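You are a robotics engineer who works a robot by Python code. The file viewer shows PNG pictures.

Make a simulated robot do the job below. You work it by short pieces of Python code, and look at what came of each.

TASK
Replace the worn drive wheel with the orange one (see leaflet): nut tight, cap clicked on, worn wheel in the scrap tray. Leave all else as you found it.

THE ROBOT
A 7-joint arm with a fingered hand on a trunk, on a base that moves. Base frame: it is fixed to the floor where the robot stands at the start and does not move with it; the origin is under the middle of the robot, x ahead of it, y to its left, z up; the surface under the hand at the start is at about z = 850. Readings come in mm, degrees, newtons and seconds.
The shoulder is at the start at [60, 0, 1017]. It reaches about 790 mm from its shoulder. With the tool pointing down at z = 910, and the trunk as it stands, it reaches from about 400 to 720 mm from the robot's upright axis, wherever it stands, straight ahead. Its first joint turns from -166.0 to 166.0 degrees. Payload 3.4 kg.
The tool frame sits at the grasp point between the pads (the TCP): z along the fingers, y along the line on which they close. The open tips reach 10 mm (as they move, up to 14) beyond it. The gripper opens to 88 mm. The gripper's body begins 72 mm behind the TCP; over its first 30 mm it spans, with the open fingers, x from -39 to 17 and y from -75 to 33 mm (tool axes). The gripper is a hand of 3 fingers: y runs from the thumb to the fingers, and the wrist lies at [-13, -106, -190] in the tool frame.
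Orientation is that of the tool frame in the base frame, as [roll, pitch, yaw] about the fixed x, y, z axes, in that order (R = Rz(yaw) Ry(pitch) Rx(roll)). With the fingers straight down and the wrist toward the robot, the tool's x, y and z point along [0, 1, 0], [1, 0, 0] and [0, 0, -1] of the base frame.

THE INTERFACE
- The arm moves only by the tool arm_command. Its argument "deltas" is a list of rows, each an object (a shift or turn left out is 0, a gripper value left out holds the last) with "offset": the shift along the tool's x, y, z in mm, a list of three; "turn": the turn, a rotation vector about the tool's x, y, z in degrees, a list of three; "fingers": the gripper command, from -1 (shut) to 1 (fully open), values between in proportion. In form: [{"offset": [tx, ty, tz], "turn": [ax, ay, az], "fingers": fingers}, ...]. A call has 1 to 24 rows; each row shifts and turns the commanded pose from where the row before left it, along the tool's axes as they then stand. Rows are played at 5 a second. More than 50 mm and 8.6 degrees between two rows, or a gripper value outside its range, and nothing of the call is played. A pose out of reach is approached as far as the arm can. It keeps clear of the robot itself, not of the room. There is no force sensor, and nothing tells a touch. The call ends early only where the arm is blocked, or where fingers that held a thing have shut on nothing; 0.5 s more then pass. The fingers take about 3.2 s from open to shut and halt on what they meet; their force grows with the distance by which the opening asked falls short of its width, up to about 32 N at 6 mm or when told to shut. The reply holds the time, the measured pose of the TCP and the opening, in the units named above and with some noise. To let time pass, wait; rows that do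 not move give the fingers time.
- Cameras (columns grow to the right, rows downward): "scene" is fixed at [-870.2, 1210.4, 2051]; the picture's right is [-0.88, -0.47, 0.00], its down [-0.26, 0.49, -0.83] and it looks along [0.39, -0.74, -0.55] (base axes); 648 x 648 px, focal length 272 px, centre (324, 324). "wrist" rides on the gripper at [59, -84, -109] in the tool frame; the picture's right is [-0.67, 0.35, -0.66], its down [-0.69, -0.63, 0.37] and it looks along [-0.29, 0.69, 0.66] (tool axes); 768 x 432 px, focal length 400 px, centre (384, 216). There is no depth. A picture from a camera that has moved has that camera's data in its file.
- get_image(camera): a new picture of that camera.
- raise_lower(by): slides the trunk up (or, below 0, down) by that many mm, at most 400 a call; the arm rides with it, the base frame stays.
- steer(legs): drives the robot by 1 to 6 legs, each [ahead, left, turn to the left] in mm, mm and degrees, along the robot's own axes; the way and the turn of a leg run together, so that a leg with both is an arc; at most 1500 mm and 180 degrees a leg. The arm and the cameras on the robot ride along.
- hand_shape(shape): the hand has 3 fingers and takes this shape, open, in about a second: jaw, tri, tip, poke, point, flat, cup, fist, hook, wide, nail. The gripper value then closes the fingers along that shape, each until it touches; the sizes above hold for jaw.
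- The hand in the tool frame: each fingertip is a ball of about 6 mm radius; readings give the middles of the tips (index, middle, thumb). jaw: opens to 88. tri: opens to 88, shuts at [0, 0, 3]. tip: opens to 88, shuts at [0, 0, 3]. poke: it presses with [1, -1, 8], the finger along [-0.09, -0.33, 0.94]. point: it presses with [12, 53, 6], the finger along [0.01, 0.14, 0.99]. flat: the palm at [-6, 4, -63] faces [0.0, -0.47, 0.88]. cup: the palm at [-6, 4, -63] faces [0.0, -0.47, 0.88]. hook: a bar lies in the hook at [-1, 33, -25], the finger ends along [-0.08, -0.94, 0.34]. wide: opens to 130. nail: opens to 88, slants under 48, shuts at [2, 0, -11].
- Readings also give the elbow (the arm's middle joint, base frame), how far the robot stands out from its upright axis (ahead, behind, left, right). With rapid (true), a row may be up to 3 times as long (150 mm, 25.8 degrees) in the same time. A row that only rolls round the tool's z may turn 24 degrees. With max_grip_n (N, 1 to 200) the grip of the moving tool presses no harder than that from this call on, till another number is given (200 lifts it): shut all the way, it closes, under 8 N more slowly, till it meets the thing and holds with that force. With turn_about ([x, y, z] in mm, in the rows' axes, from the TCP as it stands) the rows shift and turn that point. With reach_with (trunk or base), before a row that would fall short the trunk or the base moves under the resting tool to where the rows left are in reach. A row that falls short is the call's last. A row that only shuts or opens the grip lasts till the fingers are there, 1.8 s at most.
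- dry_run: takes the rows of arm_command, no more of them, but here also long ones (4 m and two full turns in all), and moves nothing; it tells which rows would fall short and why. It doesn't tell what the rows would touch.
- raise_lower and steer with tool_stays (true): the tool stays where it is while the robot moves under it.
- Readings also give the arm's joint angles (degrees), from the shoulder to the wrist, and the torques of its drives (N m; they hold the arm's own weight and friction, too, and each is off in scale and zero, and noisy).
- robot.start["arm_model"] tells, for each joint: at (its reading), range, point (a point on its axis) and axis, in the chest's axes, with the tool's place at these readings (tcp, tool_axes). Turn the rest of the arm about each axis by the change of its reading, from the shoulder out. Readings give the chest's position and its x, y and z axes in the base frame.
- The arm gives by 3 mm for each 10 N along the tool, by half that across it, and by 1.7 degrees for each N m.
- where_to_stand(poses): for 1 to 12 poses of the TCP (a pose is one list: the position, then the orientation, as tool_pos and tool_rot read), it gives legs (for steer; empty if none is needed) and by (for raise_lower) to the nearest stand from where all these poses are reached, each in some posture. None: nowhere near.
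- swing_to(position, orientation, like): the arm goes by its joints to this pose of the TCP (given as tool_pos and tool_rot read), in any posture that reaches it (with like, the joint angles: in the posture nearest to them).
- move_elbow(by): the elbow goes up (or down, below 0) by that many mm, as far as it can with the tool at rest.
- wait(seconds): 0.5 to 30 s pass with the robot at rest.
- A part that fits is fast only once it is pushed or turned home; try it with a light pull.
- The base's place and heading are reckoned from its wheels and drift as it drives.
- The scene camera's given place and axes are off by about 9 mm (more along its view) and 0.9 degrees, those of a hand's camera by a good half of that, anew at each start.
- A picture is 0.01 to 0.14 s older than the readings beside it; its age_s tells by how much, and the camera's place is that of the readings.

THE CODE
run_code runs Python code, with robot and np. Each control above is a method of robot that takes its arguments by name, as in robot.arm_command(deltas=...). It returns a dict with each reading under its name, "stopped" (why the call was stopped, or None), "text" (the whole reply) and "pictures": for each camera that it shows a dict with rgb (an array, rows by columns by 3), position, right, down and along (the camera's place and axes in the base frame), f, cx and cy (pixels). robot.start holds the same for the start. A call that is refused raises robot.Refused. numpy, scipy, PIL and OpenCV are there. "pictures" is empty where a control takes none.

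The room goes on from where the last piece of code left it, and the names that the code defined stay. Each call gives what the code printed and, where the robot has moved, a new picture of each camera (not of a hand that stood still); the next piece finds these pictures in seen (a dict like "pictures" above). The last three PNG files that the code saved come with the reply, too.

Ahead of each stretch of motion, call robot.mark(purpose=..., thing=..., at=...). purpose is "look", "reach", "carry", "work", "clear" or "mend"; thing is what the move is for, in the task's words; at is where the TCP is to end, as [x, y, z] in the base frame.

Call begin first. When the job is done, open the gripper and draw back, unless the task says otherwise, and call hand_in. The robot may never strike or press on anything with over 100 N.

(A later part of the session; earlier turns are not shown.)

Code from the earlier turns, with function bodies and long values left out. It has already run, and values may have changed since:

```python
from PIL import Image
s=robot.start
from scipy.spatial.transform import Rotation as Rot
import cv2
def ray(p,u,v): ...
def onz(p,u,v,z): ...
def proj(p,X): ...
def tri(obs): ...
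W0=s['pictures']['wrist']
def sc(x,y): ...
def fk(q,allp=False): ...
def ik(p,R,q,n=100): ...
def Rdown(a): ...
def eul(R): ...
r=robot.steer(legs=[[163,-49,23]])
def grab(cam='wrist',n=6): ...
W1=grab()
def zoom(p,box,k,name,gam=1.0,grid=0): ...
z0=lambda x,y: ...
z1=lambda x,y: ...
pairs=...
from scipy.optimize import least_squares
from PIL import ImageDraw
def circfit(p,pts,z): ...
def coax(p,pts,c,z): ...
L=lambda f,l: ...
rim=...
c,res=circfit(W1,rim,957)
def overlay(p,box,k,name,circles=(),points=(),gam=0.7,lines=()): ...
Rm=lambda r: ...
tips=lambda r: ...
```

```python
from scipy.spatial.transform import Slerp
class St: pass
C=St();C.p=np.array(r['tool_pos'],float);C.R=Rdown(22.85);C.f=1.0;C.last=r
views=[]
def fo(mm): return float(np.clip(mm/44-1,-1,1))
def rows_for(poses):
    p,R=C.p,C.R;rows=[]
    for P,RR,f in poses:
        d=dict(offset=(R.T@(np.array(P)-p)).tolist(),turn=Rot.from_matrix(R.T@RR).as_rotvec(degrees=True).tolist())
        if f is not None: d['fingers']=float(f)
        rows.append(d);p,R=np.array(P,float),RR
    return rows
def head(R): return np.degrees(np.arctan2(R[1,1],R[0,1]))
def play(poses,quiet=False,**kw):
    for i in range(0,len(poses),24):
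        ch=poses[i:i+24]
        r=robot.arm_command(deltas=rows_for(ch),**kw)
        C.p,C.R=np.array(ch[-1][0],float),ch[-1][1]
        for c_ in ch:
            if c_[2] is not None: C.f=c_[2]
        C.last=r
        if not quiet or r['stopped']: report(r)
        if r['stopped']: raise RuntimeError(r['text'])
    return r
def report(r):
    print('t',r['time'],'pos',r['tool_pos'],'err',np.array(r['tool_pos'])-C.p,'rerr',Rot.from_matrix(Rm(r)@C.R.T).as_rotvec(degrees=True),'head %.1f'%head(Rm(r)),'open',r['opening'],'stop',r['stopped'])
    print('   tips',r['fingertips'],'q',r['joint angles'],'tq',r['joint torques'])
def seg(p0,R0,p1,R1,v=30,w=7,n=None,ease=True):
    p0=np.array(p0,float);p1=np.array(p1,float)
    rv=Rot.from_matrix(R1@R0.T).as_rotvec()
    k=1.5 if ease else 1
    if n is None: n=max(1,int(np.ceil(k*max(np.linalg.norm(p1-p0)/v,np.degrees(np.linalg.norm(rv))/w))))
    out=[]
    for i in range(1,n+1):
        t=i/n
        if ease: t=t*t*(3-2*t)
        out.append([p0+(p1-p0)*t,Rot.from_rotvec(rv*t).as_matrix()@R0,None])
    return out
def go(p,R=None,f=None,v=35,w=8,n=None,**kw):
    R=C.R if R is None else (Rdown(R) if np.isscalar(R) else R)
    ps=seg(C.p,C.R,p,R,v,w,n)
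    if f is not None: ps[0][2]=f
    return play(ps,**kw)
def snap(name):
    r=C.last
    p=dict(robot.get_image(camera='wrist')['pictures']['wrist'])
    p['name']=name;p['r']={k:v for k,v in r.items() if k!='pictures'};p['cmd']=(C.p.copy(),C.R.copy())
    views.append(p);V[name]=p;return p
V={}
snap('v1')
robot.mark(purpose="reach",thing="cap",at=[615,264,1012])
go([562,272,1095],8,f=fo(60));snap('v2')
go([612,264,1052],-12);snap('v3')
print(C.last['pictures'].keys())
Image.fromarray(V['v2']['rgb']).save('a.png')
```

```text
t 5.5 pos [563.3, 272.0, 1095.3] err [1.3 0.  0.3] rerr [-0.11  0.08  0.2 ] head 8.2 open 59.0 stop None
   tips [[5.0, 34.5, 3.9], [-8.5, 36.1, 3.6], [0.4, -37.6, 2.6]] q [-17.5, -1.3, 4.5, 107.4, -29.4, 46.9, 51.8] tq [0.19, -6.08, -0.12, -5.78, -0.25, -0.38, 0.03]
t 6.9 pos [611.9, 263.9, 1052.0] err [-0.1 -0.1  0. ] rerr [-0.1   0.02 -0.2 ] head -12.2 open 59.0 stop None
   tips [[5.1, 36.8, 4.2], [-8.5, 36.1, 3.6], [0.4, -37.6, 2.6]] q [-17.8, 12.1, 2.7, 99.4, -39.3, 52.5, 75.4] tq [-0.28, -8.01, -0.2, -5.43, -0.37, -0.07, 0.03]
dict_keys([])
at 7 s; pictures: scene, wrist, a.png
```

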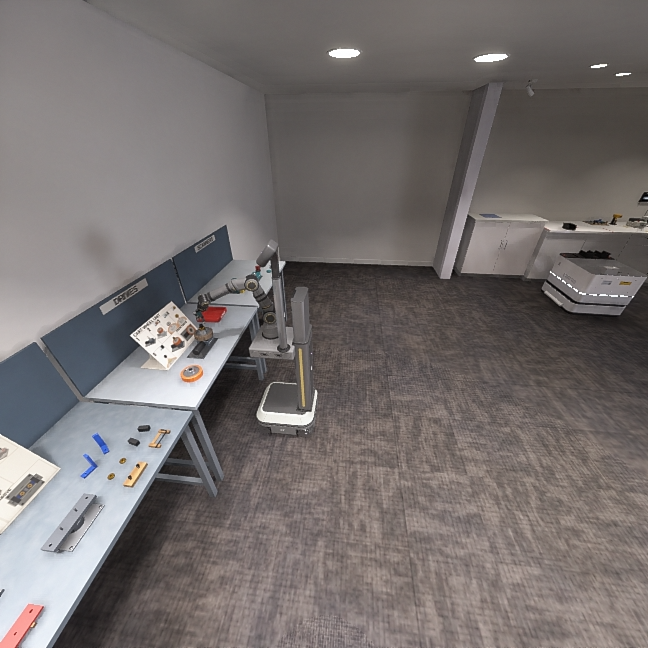

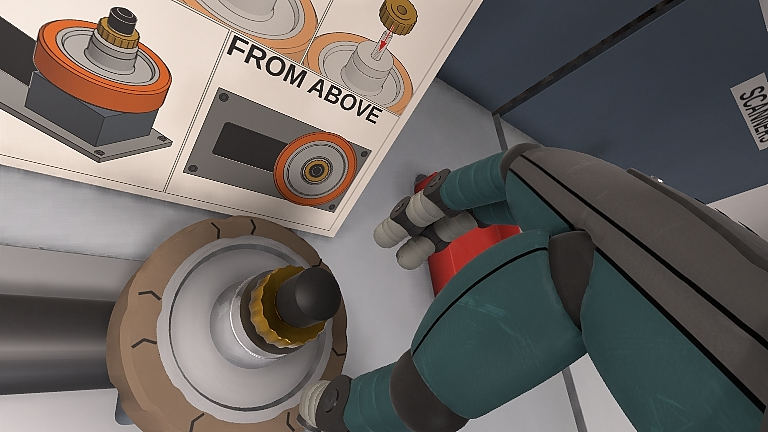

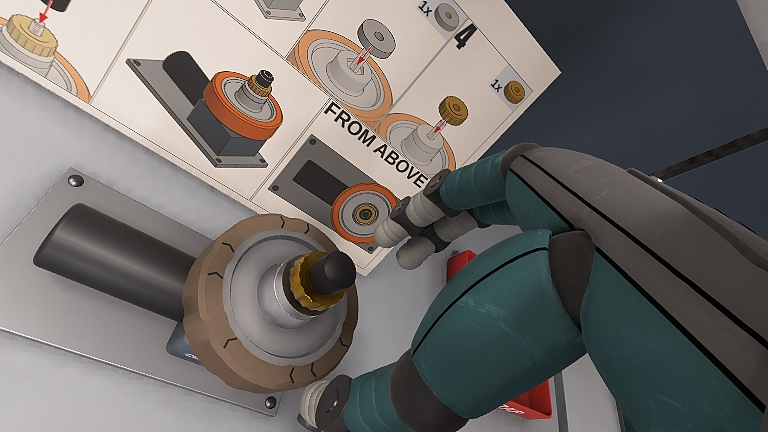

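```python
for v in views:
    rr=v['r'];print(v['name'],Rm(rr).T@(v['position']-rr['tool_pos']),[np.round(Rm(rr).T@v[k],4).tolist() for k in('right','down','along')])
    cp,cR=v['cmd'];print('   cmd',cR.T@(v['position']-cp),[np.round(cR.T@v[k],4).tolist() for k in('right','down','along')])
a=robot.get_image(camera='wrist');print(a['taken'],a['pictures']['wrist']['position'],V['v3']['position'],seen['wrist']['position'],np.abs(a['pictures']['wrist']['rgb'].astype(int)-V['v3']['rgb']).mean())
overlay(V['v3'],(200,190,460,432),5,'a.png',points=tips(C.last))
overlay(V['v2'],(170,190,400,432),5,'b.png')
overlay(V['v3'],(100,190,360,432),5,'c.png')
```

```text
v1 [  60.33  -83.39 -109.05] [[-0.67, 0.3506, -0.6543], [-0.686, -0.6293, 0.3652], [-0.2837, 0.6935, 0.6622]]
   cmd [  60.59  -83.53 -108.8 ] [[-0.6692, 0.3489, -0.6561], [-0.6861, -0.6293, 0.3651], [-0.2855, 0.6944, 0.6605]]
v2 [  58.67  -83.34 -108.66] [[-0.6695, 0.3483, -0.6561], [-0.6854, -0.6302, 0.3648], [-0.2864, 0.6939, 0.6606]]
   cmd [  58.39  -82.07 -109.  ] [[-0.6672, 0.3518, -0.6567], [-0.6882, -0.6284, 0.3625], [-0.2851, 0.6938, 0.6613]]
v3 [  60.14  -83.43 -110.41] [[-0.6688, 0.3509, -0.6554], [-0.6875, -0.6276, 0.3654], [-0.2831, 0.695, 0.661]]
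   cmd [  60.5  -83.3 -110.3] [[-0.6688, 0.3486, -0.6566], [-0.686, -0.63, 0.3642], [-0.2867, 0.694, 0.6605]]
 [ 543.1  340.5 1162.3] [ 543.1  340.5 1162.3] [ 543.1  340.5 1162.3] 9.198389877507717
at 7 s; pictures: a.png, b.png, c.png
```

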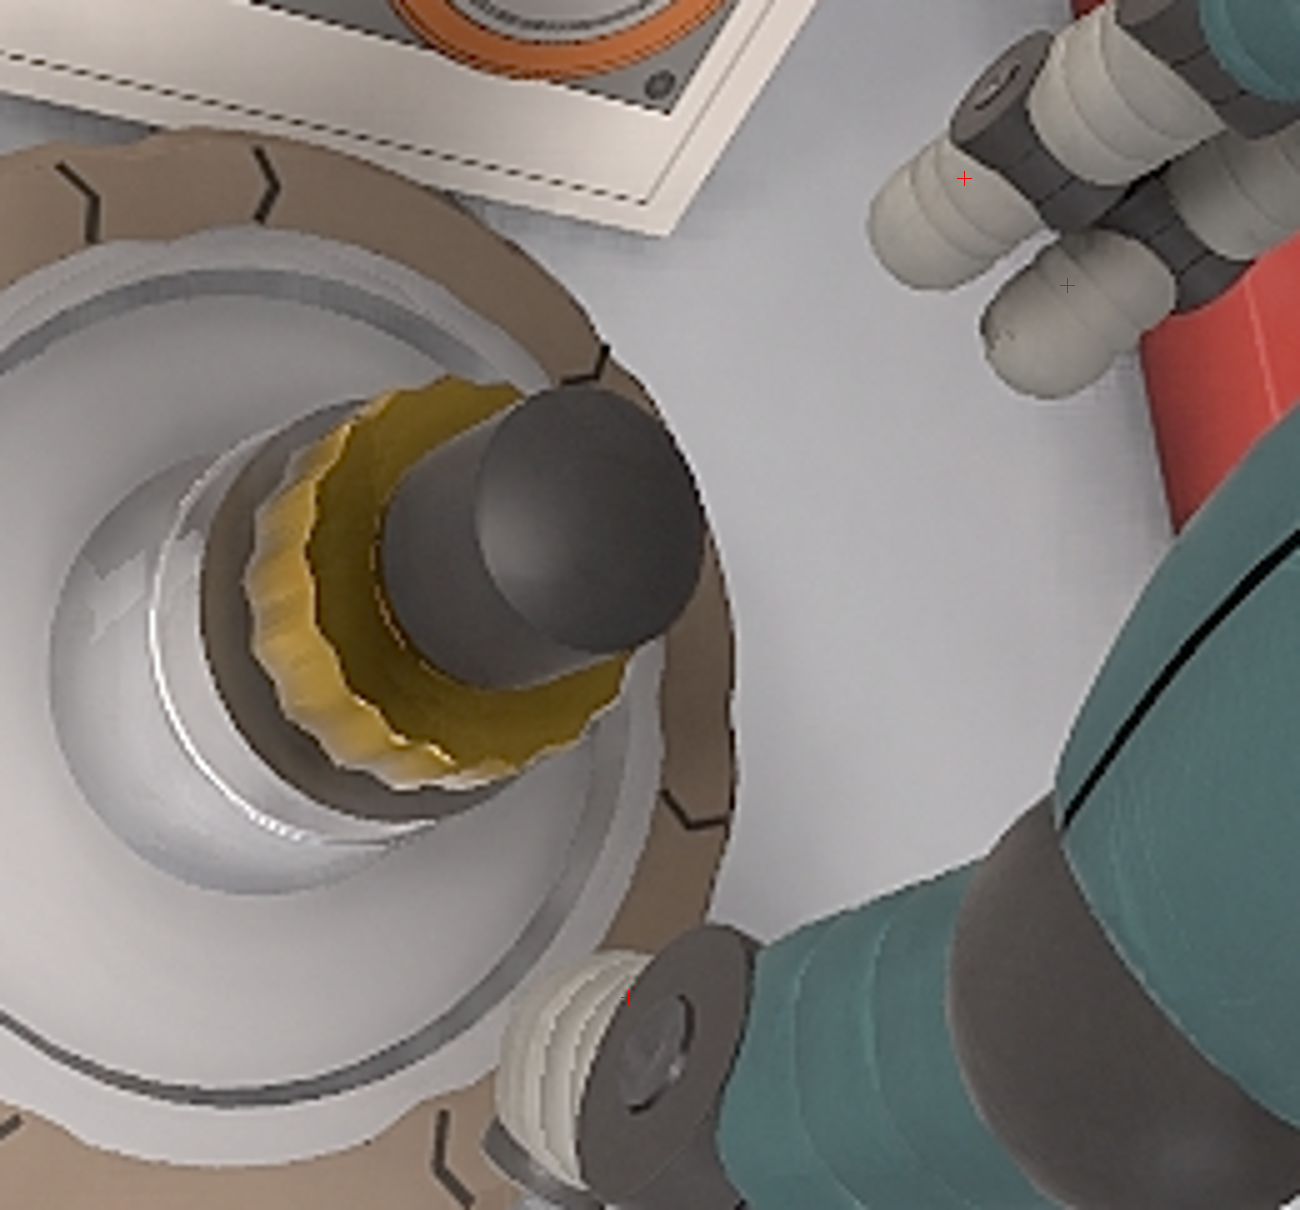

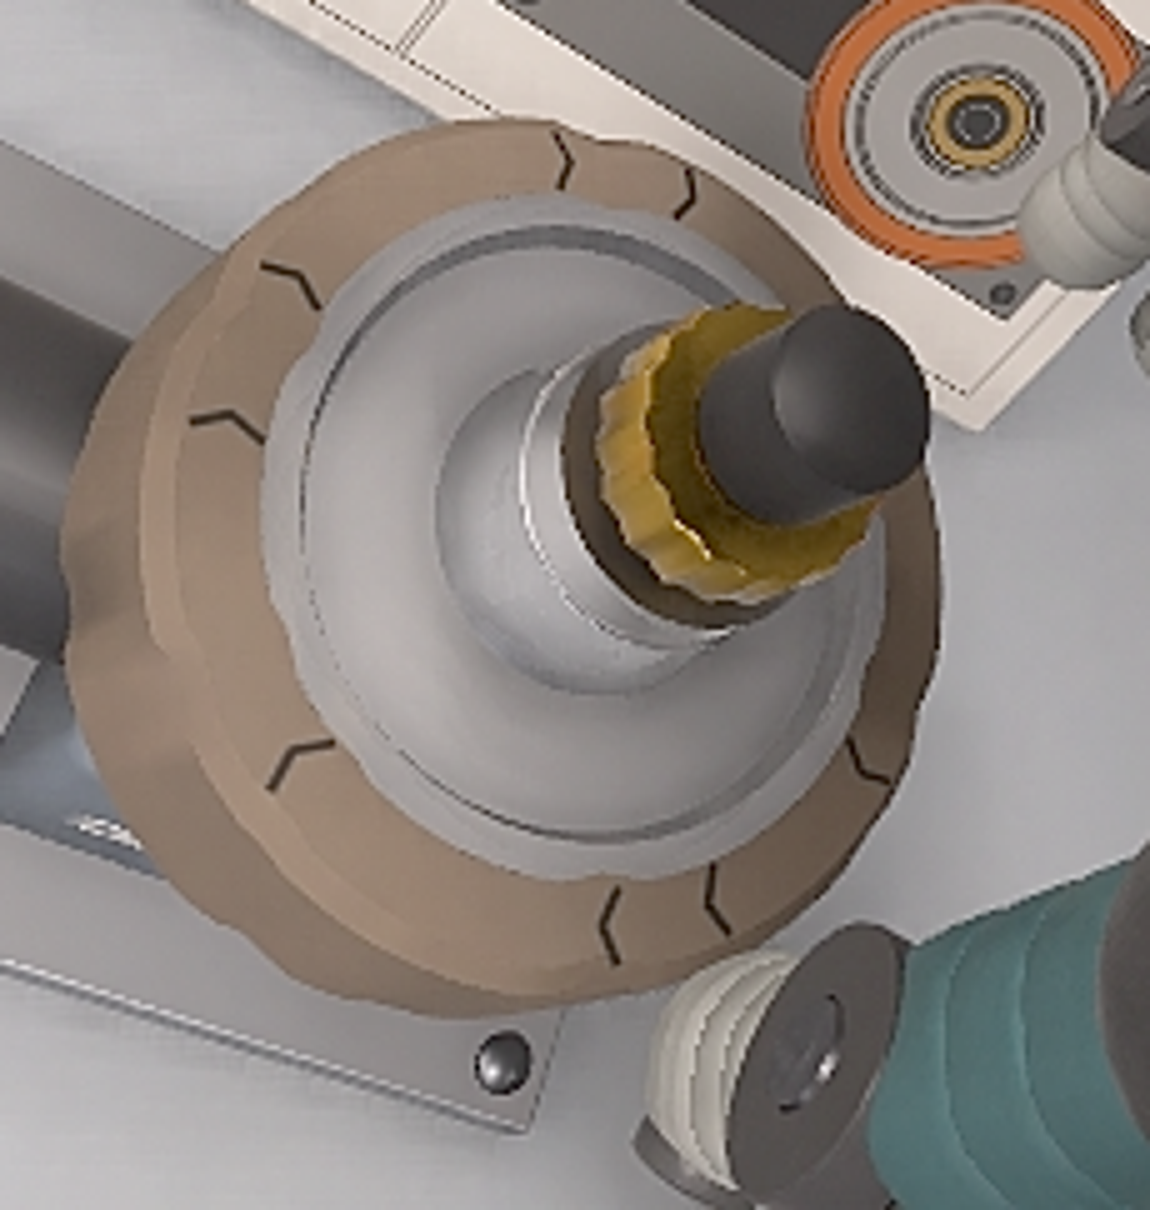

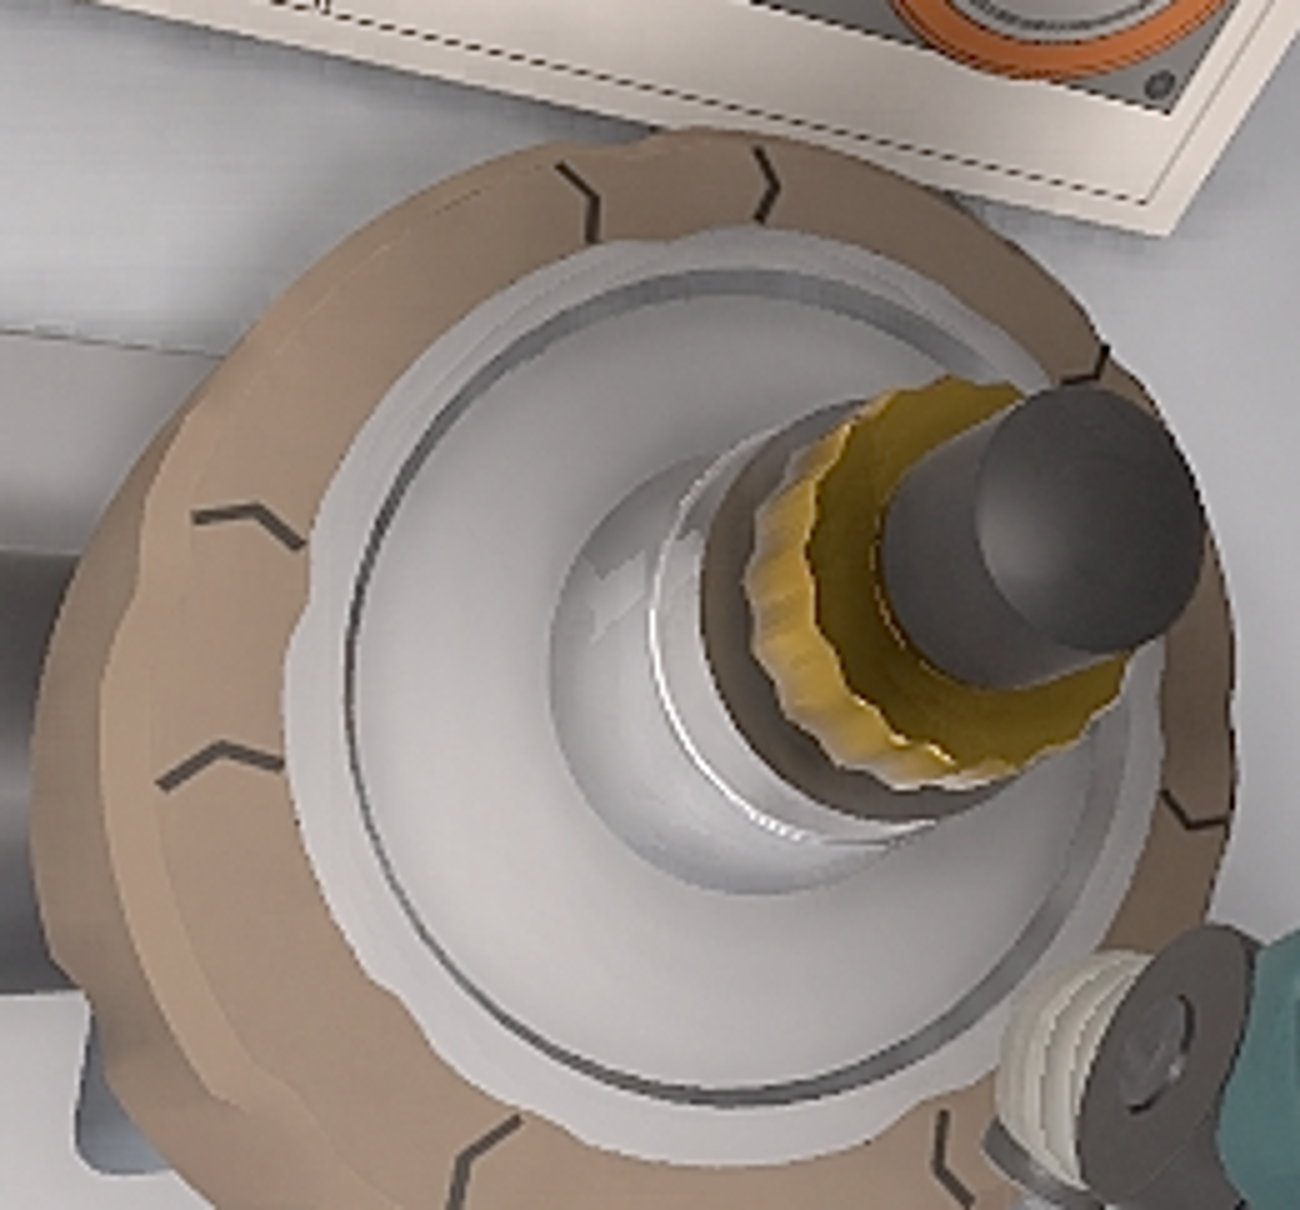

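```python
zz=lambda x0,y0,k:(lambda x,y:(x0+x/k,y0+y/k))
z2=zz(170,190,5);z3=zz(100,190,5);z3a=zz(200,190,5)
tracks=[
 {'v1':z1(342,313),'v2':z2(231,414),'v3':z3(225,749)},
 {'v1':z1(337,635),'v2':z2(291,753),'v3':z3(463,1163)},
 {'v1':z1(580,895),'v2':z2(604,929),'v3':z3(938,1163)},
 {'v1':z1(683,903),'v2':z2(710,903)},
 {'v1':z1(851,820),'v2':z2(863,774),'v3':z3(1190,825)},
 {'v1':z1(788,219),'v2':z2(692,200),'v3':z3(775,187)},
 {'v1':z1(681,159),'v2':z2(569,162),'v3':z3(594,198)},
 {'v1':z1(423,203),'v2':z2(302,274),'v3':z3(256,510)},
 {'v1':(60+920/4,170+934/4),'v2':z2(502,1062)},
]
# leaflet points by SIFT homography + LK refinement
def gray(p): 
    g=cv2.cvtColor(p['rgb'],cv2.COLOR_RGB2GRAY);return g
def leafH(a,b):
    sf=cv2.SIFT_create(contrastThreshold=0.02)
    ga,gb=[cv2.resize(gray(x),None,fx=2,fy=2,interpolation=cv2.INTER_CUBIC) for x in(a,b)]
    ka,da=sf.detectAndCompute(ga,None);kb,db=sf.detectAndCompute(gb,None)
    m=[x for x,y in cv2.BFMatcher().knnMatch(da,db,k=2) if x.distance<0.8*y.distance]
    A=np.array([ka[x.queryIdx].pt for x in m]);B=np.array([kb[x.trainIdx].pt for x in m])
    A=(A+.5)/2-.5;B=(B+.5)/2-.5
    k=np.linalg.norm(A-B,axis=1)>15
    H,inl=cv2.findHomography(A[k],B[k],cv2.RANSAC,1.5)
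    return H,inl.sum()
ref=V['v2'];mask=np.zeros((432,768),np.uint8)
cv2.fillPoly(mask,[np.array([(5,5),(500,5),(550,70),(490,135),(425,165),(370,215),(365,245),(300,205),(255,205),(5,60)])],255)
gref=cv2.GaussianBlur(gray(ref),(0,0),0.8)
pts=cv2.goodFeaturesToTrack(gref,70,0.04,12,mask=mask,blockSize=7)
LT=[{'v2':tuple(p[0]+.5)} for p in pts]
def addleaf(name,H):
    w=cv2.warpPerspective(gray(V[name]),H,(768,432),flags=cv2.INTER_CUBIC|cv2.WARP_INVERSE_MAP)
    w=cv2.GaussianBlur(w,(0,0),0.8);n=0
    for t,p in zip(LT,pts[:,0].astype(int)):
        x,y=p
        if x<14 or y<14: continue
        m=cv2.matchTemplate(w[y-13:y+14,x-13:x+14],gref[y-9:y+10,x-9:x+10],cv2.TM_CCOEFF_NORMED)
        j,i=np.unravel_index(m.argmax(),m.shape)
        if m.max()<0.93 or i in(0,8) or j in(0,8): continue
        dx=i-4+0.5*(m[j,i-1]-m[j,i+1])/(m[j,i-1]-2*m[j,i]+m[j,i+1]);dy=j-4+0.5*(m[j-1,i]-m[j+1,i])/(m[j-1,i]-2*m[j,i]+m[j+1,i])
        q=H@[x+dx,y+dy,1];t[name]=tuple(q[:2]/q[2]+.5);n+=1
    return n
for nme in('v1','v3'):
    H,n=leafH(ref,V[nme]);print(nme,n,addleaf(nme,H))
MP=np.array([59.4,-83.5,-109.2]);MR=np.array([[-0.6691,0.3495,-0.6559],[-0.6864,-0.6289,0.3651],[-0.2849,0.6945,0.6607]]).T
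u_,_,vt=np.linalg.svd(MR);MR=u_@vt
def camR(p):
    u_,_,vt=np.linalg.svd(np.c_[p['right'],p['down'],p['along']]);return u_@vt
def toolpose(p):
    R=camR(p)@MR.T;return p['position']-R@MP,R
def fix(p,cal=None,d=None):
    cal=CAL if cal is None else cal
    P,R=toolpose(p)
    if d is not None: P=P+d[:3];R=Rot.from_rotvec(d[3:],degrees=True).as_matrix()@R
    Rc=R@MR@Rot.from_rotvec(cal[3:6],degrees=True).as_matrix()
    q=dict(p);q.update(position=P+R@(MP+cal[:3]),right=Rc[:,0],down=Rc[:,1],along=Rc[:,2],f=p['f']+cal[6]);return q
TC=dict(position=MP,right=MR[:,0],down=MR[:,1],along=MR[:,2],f=399.8,cx=384,cy=216)
tipobs=[([5.1,36.8,4.2],z3a(933,225)),([-8.5,36.1,3.6],z3a(1045,333))]
def BA(trs,names,wt=0.7,sp=0.3,sr=0.05,sf=1.0):
    trs=[{k:v for k,v in t.items() if k in names} for t in trs];trs=[t for t in trs if len(t)>1]
    def res(x,ret=False):
        cal=x[:7];cams={n:fix(V[n],cal,x[7+6*i:13+6*i]) for i,n in enumerate(names)}
        out=[];Xs=[]
        for t in trs:
            A=np.zeros((3,3));b=np.zeros(3)
            for n,(u,v) in t.items():
                o,d=ray(cams[n],u,v);M=np.eye(3)-np.outer(d,d);A+=M;b+=M@o
            X=np.linalg.solve(A,b);Xs.append(X)
            for n,uv in t.items(): out.extend((proj(cams[n],X)-uv)/0.3)
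        n1=len(out)
        tc=fix(TC,cal)
        tr=[proj(tc,X)-uv for X,uv in tipobs]
        if ret: return Xs,np.sqrt(np.mean(np.square(out)))*0.3,tr
        for e in tr: out.extend(e*wt)
        out.extend(cal/[4,4,4,.5,.5,.5,sf]);out.extend((x[7:].reshape(-1,6)/[sp,sp,sp,sr,sr,sr]).ravel())
        return np.array(out)
    r=least_squares(res,np.zeros(7+6*len(names)),loss='soft_l1',f_scale=2,max_nfev=30)
    Xs,rms,tr=res(r.x,True)
    sd=np.sqrt(np.diag(np.linalg.inv(r.jac.T@r.jac)))
    print('cal',r.x[:7],'sd',sd[:7],'rms',round(rms,3),'tips',tr);print(r.x[7:].reshape(-1,6))
    return r.x,Xs
for wt in(0,0.7):
    x,Xs=BA(tracks+LT,['v1','v2','v3'],wt);print(np.array(Xs[:9]))
```

```text
v1 192 43
v3 138 29
cal [ 1.15  3.13  0.06  0.71  0.59 -0.06 -0.36] sd [2.67 2.25 3.97 0.36 0.26 0.36 0.93] rms 0.074 tips [array([ 1.9 , -0.71]), array([ 0.44, -0.7 ])]
[[ 0.34 -0.28  0.13 -0.02 -0.01 -0.03]
 [-0.73  1.21 -0.04  0.04  0.    0.04]
 [ 0.17 -0.32 -0.08 -0.02  0.   -0.01]]
[[596.14 311.97 956.62]
 [572.79 276.55 957.4 ]
 [586.93 230.13 954.95]
 [600.14 219.96 954.7 ]
 [629.55 213.11 957.16]
 [674.32 291.95 957.25]
 [661.94 308.58 955.88]
 [616.08 320.33 956.47]
 [601.41 195.93 860.58]]
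cal [ 1.21  3.52 -0.43  0.65  0.62 -0.01 -0.35] sd [0.88 2.05 1.57 0.34 0.22 0.34 0.92] rms 0.074 tips [array([ 0.73, -0.02]), array([-0.7 , -0.06])]
[[ 0.35 -0.29  0.13 -0.02 -0.01 -0.03]
 [-0.75  1.19 -0.04  0.04  0.    0.04]
 [ 0.17 -0.31 -0.08 -0.02  0.   -0.01]]
[[596.49 311.89 957.12]
 [573.08 276.51 957.9 ]
 [587.16 230.06 955.46]
 [600.36 219.88 955.19]
 [629.75 212.98 957.66]
 [674.64 291.76 957.75]
 [662.27 308.41 956.38]
 [616.44 320.22 956.96]
 [601.6  195.84 861.08]]
at 7 s; pictures: none, as the robot has not moved
```

```python
def toolpose(p):
    if 'cmd' in p: return p['cmd']
    R=camR(p)@MR.T;return p['position']-R@MP,R
x,Xs=BA(tracks+LT,['v1','v2','v3'],0.7,sp=0.3,sr=0.08);CAL=x[:7];print(np.array(Xs[:9]))
K={n:fix(V[n],CAL,x[7+6*i:13+6*i]) for i,n in enumerate(['v1','v2','v3'])}
E={'rim':{'v1':rim,'v3':L(z3,[(720,268),(560,312),(430,420),(365,550),(346,680),(372,850),(450,980),(580,1073),(740,1107),(900,1070),(1030,965),(1120,780),(900,310)]),'v2':L(z2,[(560,225),(400,280),(320,400),(301,520),(335,680),(450,800),(600,843),(740,808),(680,252)])},
'wtop':{'v3':L(z3,[(703,600),(720,510),(780,435),(718,695),(780,780),(880,822),(960,808)]),'v2':L(z2,[(563,450),(580,380),(580,530),(640,603),(715,628)])},
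'wbot':{'v3':L(z3,[(654,620),(675,515),(680,725),(740,800),(820,842),(880,846)]),'v2':L(z2,[(521,480),(540,400),(540,560),(600,625),(670,648)])},
'hubbase':{'v3':L(z3,[(550,670),(580,550),(660,470),(580,790),(660,870),(750,893),(840,878)]),'v2':L(z2,[(436,510),(470,410),(460,605),(530,675),(600,694)])},
'captop':{'v3':L(z3,[(977,510),(1000,425),(1080,384),(1160,420),(1207,530),(1180,620),(1110,653),(1020,605)]),'v2':L(z2,[(772,390),(790,330),(845,305),(905,340),(931,420),(910,475),(865,494),(800,463)])},
'capbot':{'v3':L(z3,[(882,550),(897,485),(905,630),(960,678),(1010,688)]),'v2':L(z2,[(700,425),(712,375),(720,485),(785,524)])},
'nuttop':{'v3':L(z3,[(808,555),(850,425),(950,376),(820,630),(885,735),(960,758),(1050,748),(1120,690)]),'v2':L(z2,[(648,445),(668,335),(735,300),(680,520),(760,570),(860,535)])},
'nutbot':{'v3':L(z3,[(748,590),(762,515),(765,670),(830,755),(900,788)]),'v2':L(z2,[(598,450),(610,510),(660,580),(710,600)])}}
def stackfit(E,c0,init):
    ks=list(E)
    def f(x):
        out=[]
        for i,k in enumerate(ks):
            for n,l in E[k].items():
                out+=[np.linalg.norm(onz(K[n],u,v,x[2+2*i])[:2]-x[:2])-x[3+2*i] for u,v in l]
        return out
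    r=least_squares(f,np.r_[c0,np.ravel(init)],loss='soft_l1',f_scale=0.3)
    print('axis',r.x[:2],'rms',np.std(r.fun));print({k:r.x[2+2*i:4+2*i] for i,k in enumerate(ks)});return r.x
sx=stackfit(E,[620,265],[[957,43],[983,20],[974,20],[955,23],[1017,11],[1000,11],[999,17],[987,17]])
overlay(K['v3'],(100,190,360,432),5,'a.png',circles=[(*sx[:2],*a) for a in sx[2:].reshape(-1,2)])
```

```text
cal [ 0.69  4.41 -0.69  0.55  0.37  0.17  0.07] sd [0.85 2.01 1.58 0.35 0.22 0.35 0.91] rms 0.075 tips [array([0.66, 0.01]), array([-0.58, -0.  ])]
[[-0.15  0.04  0.1   0.08 -0.03 -0.07]
 [ 0.23 -0.05 -0.31 -0.06  0.06  0.11]
 [-0.07  0.01  0.18 -0.01 -0.03 -0.03]]
[[596.06 311.88 957.19]
 [572.79 276.56 957.56]
 [586.9  230.08 954.56]
 [599.61 220.13 955.03]
 [629.45 212.94 956.54]
 [673.94 291.68 957.48]
 [661.56 308.31 956.34]
 [615.9  320.15 957.13]
 [600.65 196.43 860.57]]
axis [626.51 267.19] rms 0.35986745169067125
{'rim': array([955.64,  43.86]), 'wtop': array([981.35,  20.72]), 'wbot': array([972.77,  21.8 ]), 'hubbase': array([952.9 ,  24.01]), 'captop': array([1015.74,   11.94]), 'capbot': array([999.3,  11.8]), 'nuttop': array([997.45,  18.16]), 'nutbot': array([986.28,  18.56])}
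at 7 s; pictures: a.png
```

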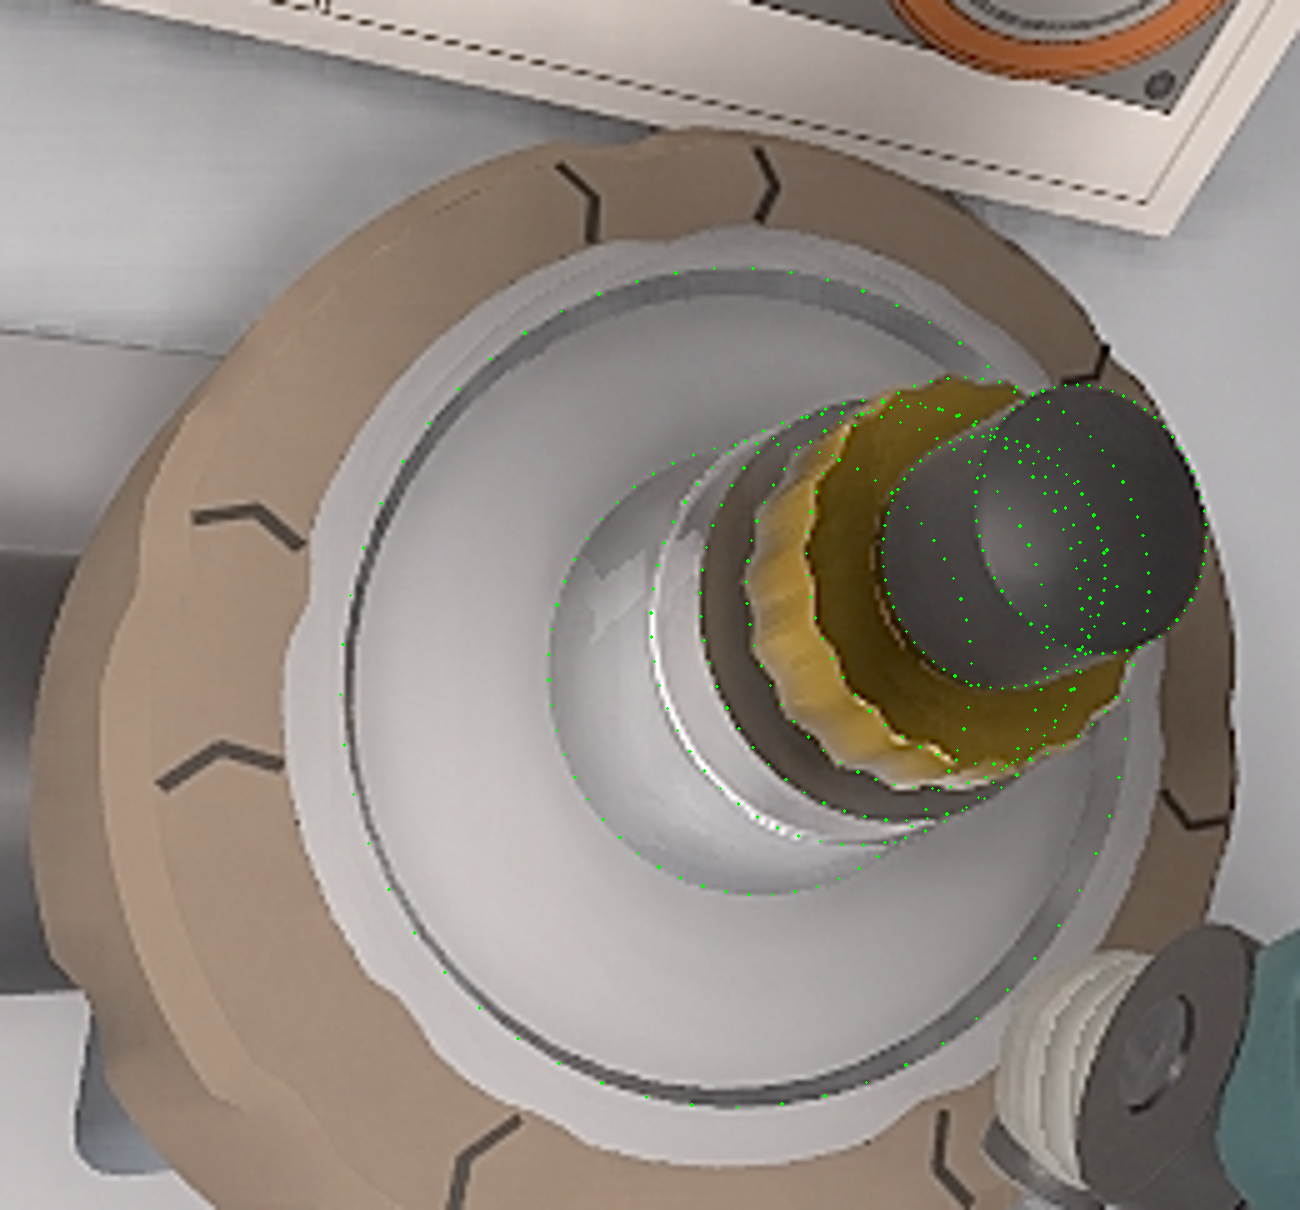

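```python
AXL=np.array([626.5,267.2])
def at(xy,z,a,off=(0,0)):
    R=Rdown(a);return np.r_[xy,z]-R@np.r_[off,0]
go(at(AXL,1011.5,-20,(-0.7,0)),-20,f=fo(44),v=15);snap('v4')
K['v4']=fix(V['v4'])
overlay(K['v4'],(200,170,460,432),5,'a.png',circles=[(*sx[:2],*a) for a in sx[2:].reshape(-1,2)[[0,1,4]]],points=tips(C.last))
```

```text
t 8.3 pos [627.4, 266.9, 1011.8] err [ 0.66 -0.96  0.3 ] rerr [-0.28  0.1   0.3 ] head -19.7 open 43.8 stop None
   tips [[5.1, 28.7, 3.5], [-8.3, 27.8, 3.0], [0.1, -29.6, 1.9]] q [-19.7, 19.9, 1.0, 96.5, -42.5, 53.4, 86.1] tq [-0.2, -9.14, -0.17, -4.86, -0.4, -0.13, 0.03]
at 8 s; pictures: scene, wrist, a.png
```

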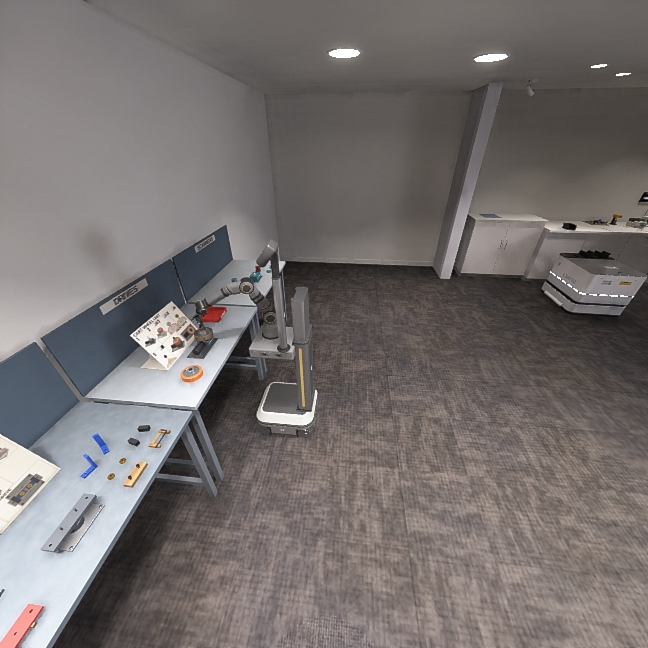

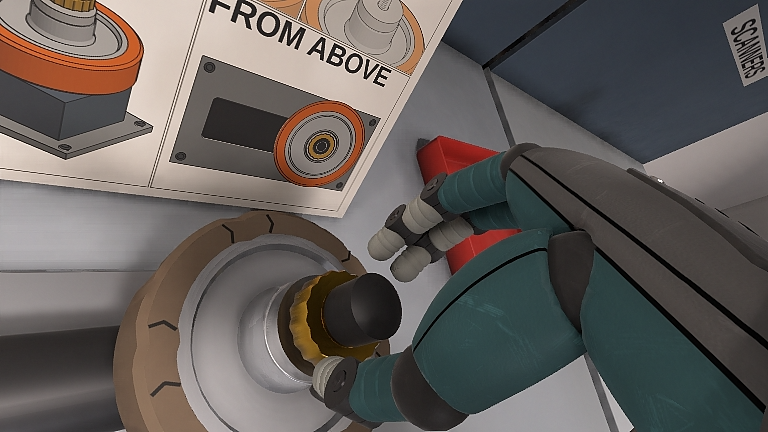

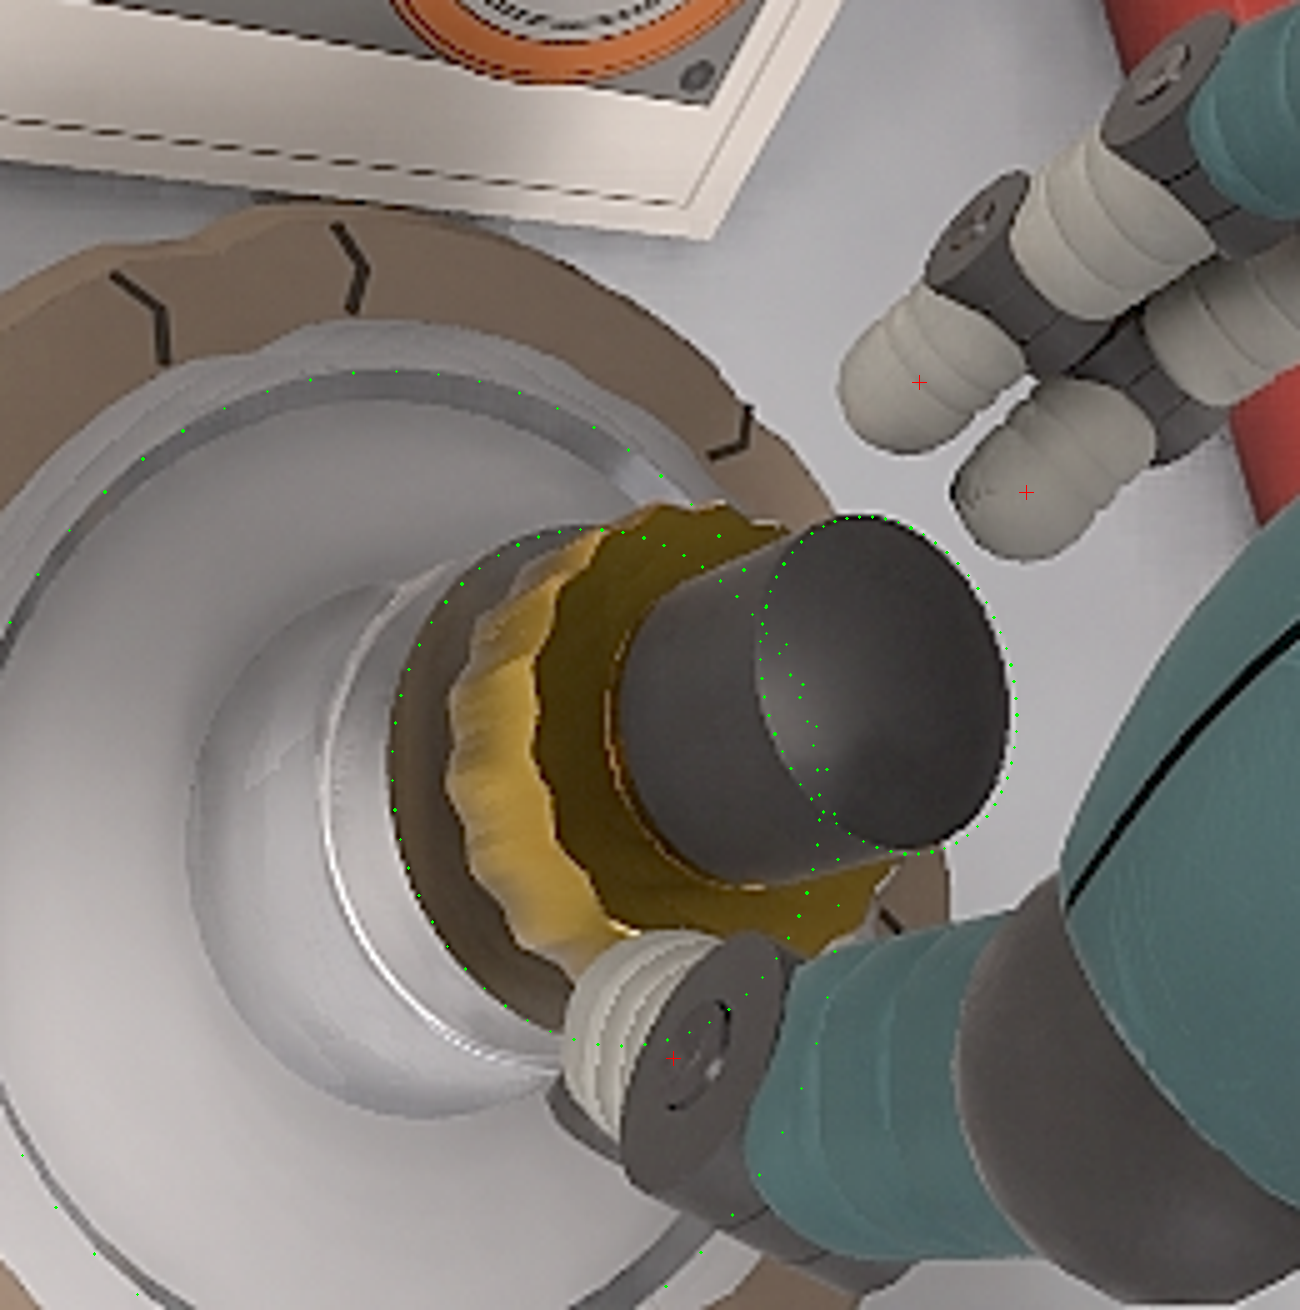

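```python
def grip(f,**kw): return play([[C.p,C.R,f]],**kw)
def look(name,circles=(),box=(200,170,460,432),k=4,gam=0.7,fn='a.png',points=None,lines=()):
    snap(name);K[name]=fix(V[name])
    tp=[C.p+C.R@np.array(t) for t in C.last['fingertips']]
    overlay(K[name],box,k,fn,circles=circles,points=tp if points is None else points,gam=gam,lines=lines)
grip(-1,max_grip_n=20)
look('v5',[(*sx[:2],*a) for a in sx[2:].reshape(-1,2)[[0,1,4]]])
```

```text
t 11.1 pos [626.5, 267.5, 1011.5] err [-0.24 -0.36  0.  ] rerr [-0.38  0.14 -0.3 ] head -20.3 open 16.1 stop None
   tips [[5.8, 12.3, 3.3], [-9.1, 12.9, 3.1], [0.5, -16.1, 2.1]] q [-19.8, 20.3, 0.9, 96.2, -42.5, 53.8, 86.5] tq [-0.73, -11.32, 0.44, -5.36, -0.33, 0.13, 0.05]
at 11 s; pictures: scene, wrist, a.png
```

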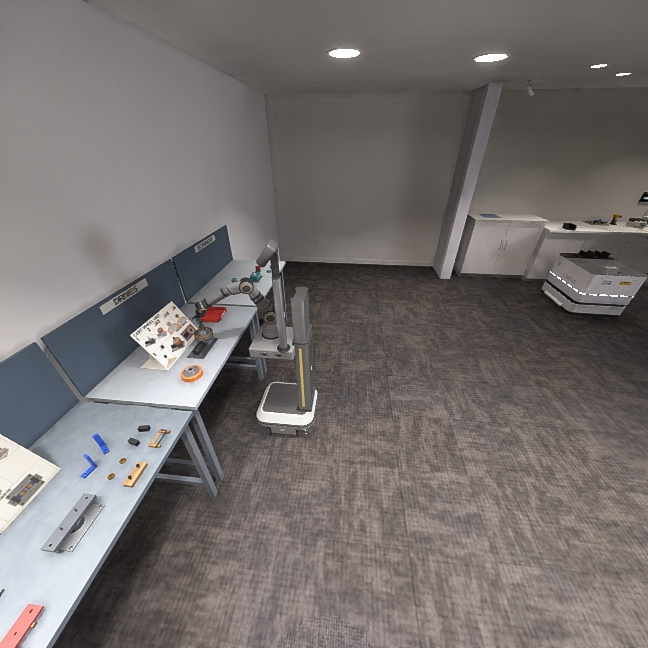

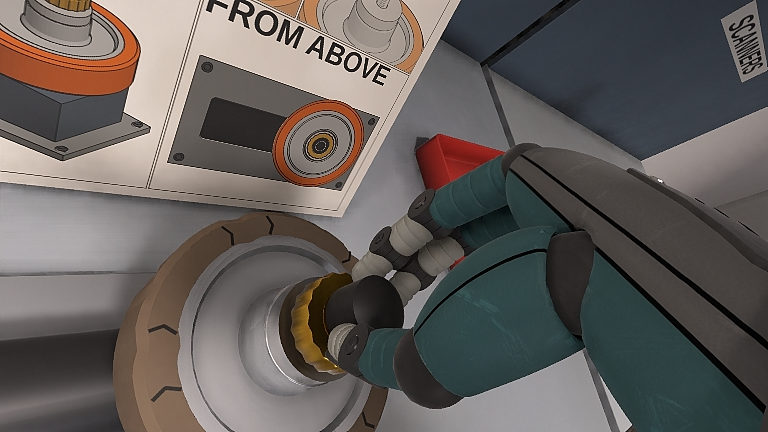

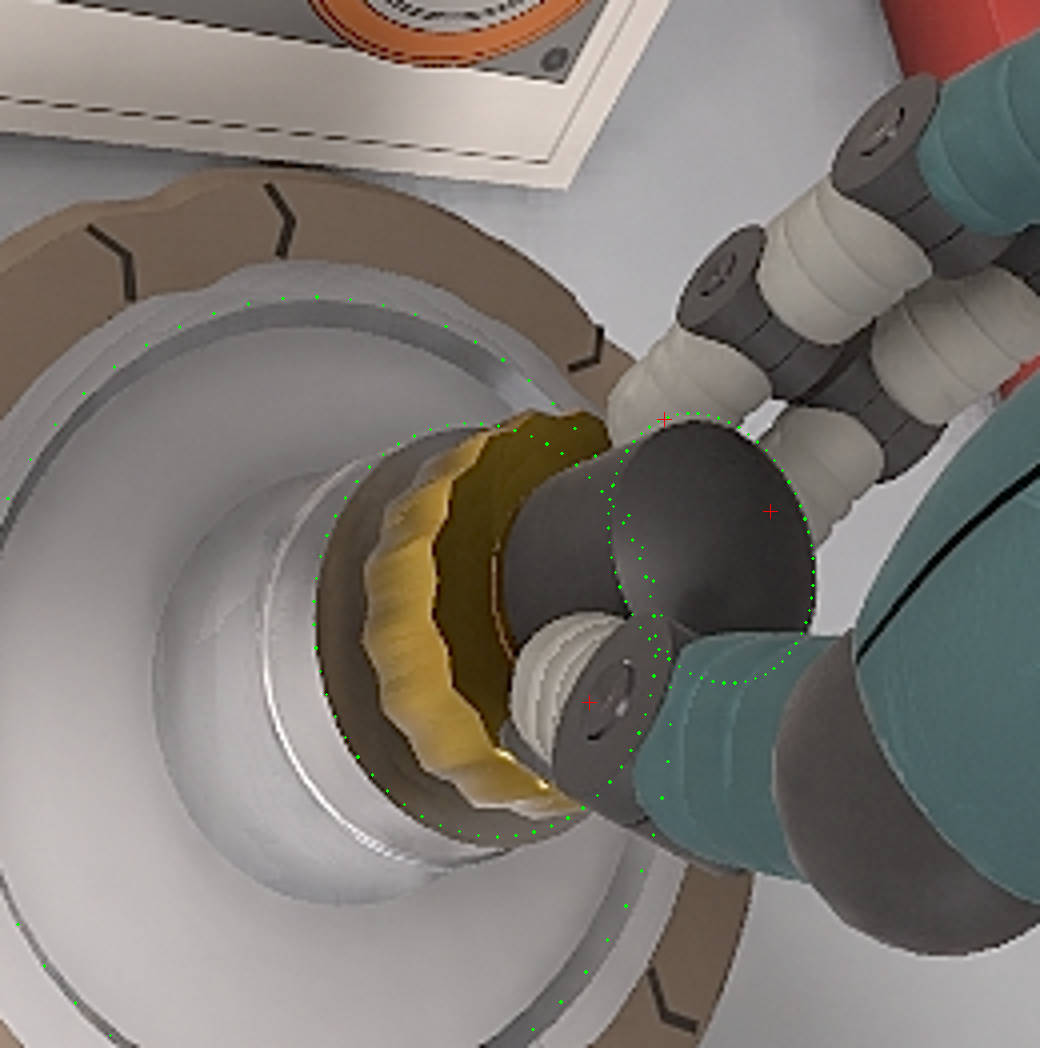

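```python
CAPG=(C.p.copy(),C.R.copy())
robot.mark(purpose="work",thing="cap",at=(C.p+[0,0,32]).tolist())
go(C.p+[0,0,32],v=7)
look('v6',[(*sx[:2],*a) for a in sx[2:].reshape(-1,2)[[0,1]]]+[(*sx[:2],1015.7+32,11.9)])
```

```text
t 12.9 pos [627.9, 267.8, 1045.4] err [ 1.16 -0.06  1.9 ] rerr [-0.28  0.1  -0.2 ] head -20.2 open 16.1 stop None
   tips [[4.2, 10.7, 2.3], [-8.4, 11.4, 2.6], [-0.2, -16.8, 1.9]] q [-19.3, 17.9, 1.4, 93.1, -40.2, 58.0, 82.2] tq [0.06, -9.8, -0.02, -5.51, -0.29, -0.03, -0.01]
at 13 s; pictures: scene, wrist, a.png
```

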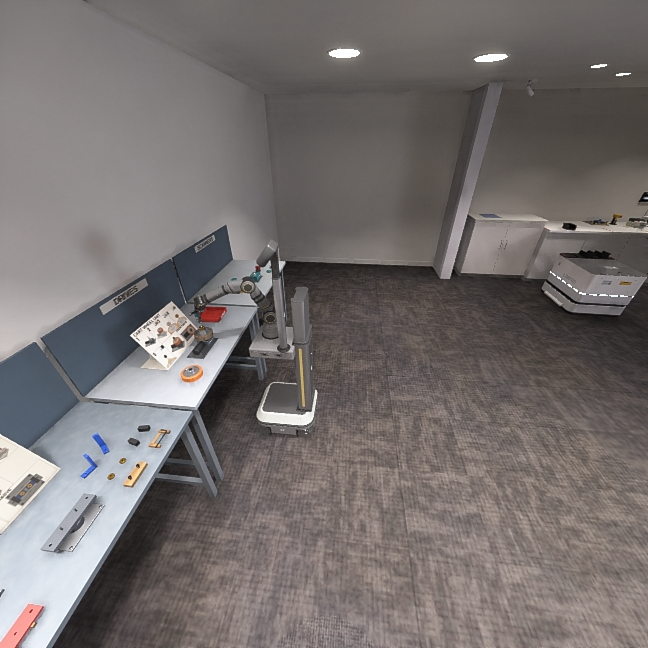

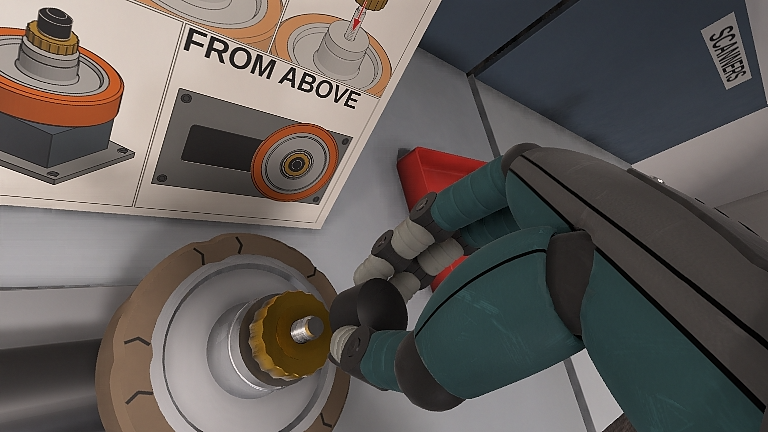

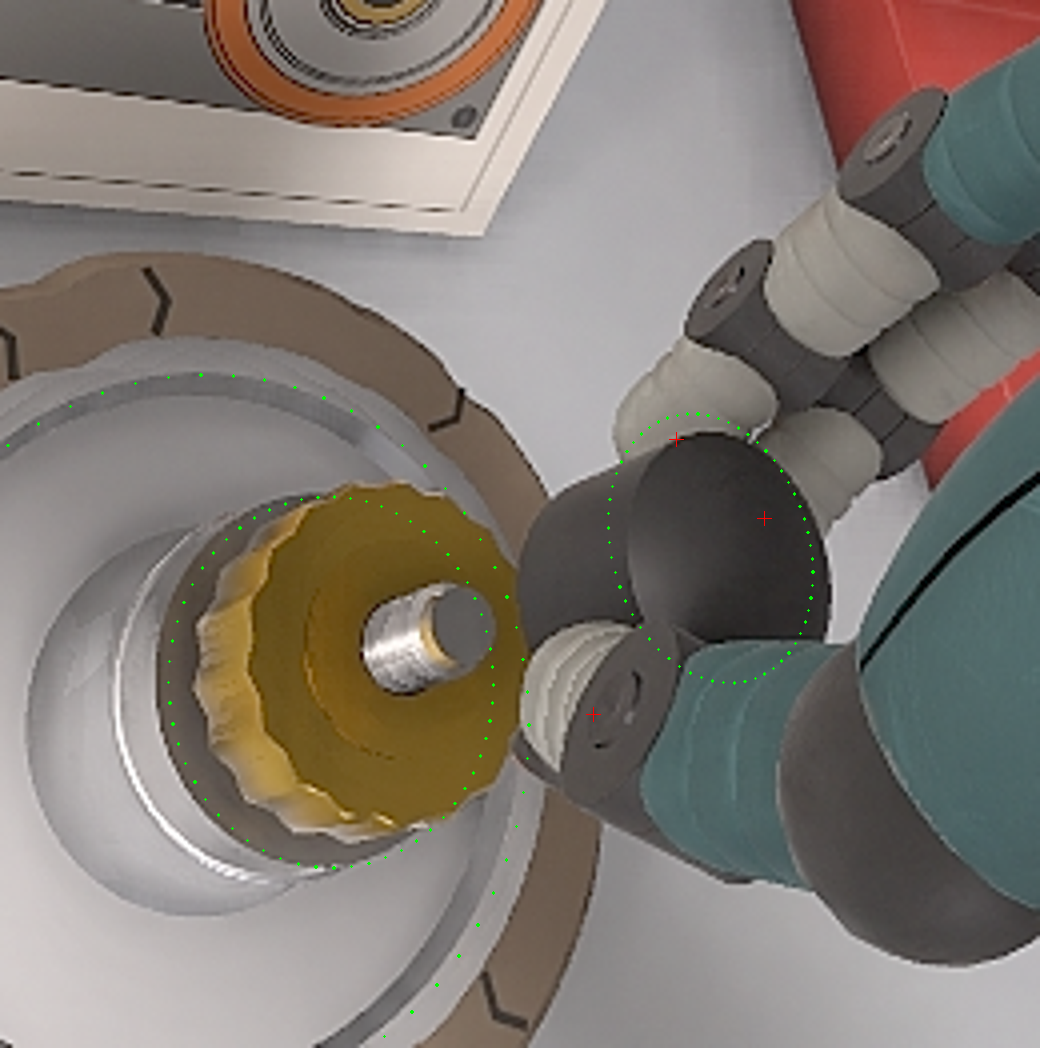

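```python
print('plate bottom corner',tri([(K['v1'],60+918/4,170+992/4),(K['v2'],*z2(522,1137))]))
z4=zz(200,170,5)
print('leaf corner',tri([(K['v1'],*z1(1025,583)),(K['v2'],*z2(978,432)),(K['v3'],*z3(1166,237)),(K['v4'],*z4(710,241))]))
for n,(u,v) in [('v2',(551,418)),('v4',(417,152)),('v4',(441,136)),('v2',(447,262)),('v1',(553,378))]: print(n,onz(K[n],u,v,880))
print(tri([(K['v4'],441,136),(K['v6'],419,147)]))
print([onz(K['v1'],60+x/4,170+y/4,857) for x,y in[(78,370),(492,36),(925,985)]])
W0c=fix(W0)
print([onz(W0c,u,v,880) for u,v in[(428,98),(411,111),(497,150),(510,235)]],onz(W0c,0,296,850),onz(W0c,350,372,850))
zoom(V['v2'],(420,230,620,432),5,'a.png',0.7);zoom(V['v1'],(420,330,620,432),5,'b.png',0.7);zoom(W0,(380,80,560,270),5,'c.png',0.7)
```

```text
plate bottom corner (array([595.7 , 184.46, 856.57]), [array([0.5, 0.2]), array([-0.6, -0. ])])
leaf corner (array([775.84, 192.99, 855.05]), [array([-0.6, -0.2]), array([0. , 0.3]), array([0.2, 0.1]), array([ 0.4, -0.6])])
v2 [ 850.25 -153.1   880.  ]
v4 [887.8  128.16 880.  ]
v4 [942.38  89.34 880.  ]
v2 [882.89 119.64 880.  ]
v1 [1015.1  -68.1  880. ]
(array([904.11, 118.7 , 905.95]), [array([-0.7, -1.5]), array([0.7, 1.4])])
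[array([507.13, 395.18, 857.  ]), array([616.87, 441.62, 857.  ]), array([597.48, 185.12, 857.  ])]
[array([944.62, 101.1 , 880.  ]), array([877.64, 112.44, 880.  ]), array([1023.92,  -66.77,  880.  ]), array([ 861.51, -142.46,  880.  ])] [414.75 253.25 850.  ] [520.73   8.38 850.  ]
at 13 s; pictures: a.png, b.png, c.png
```

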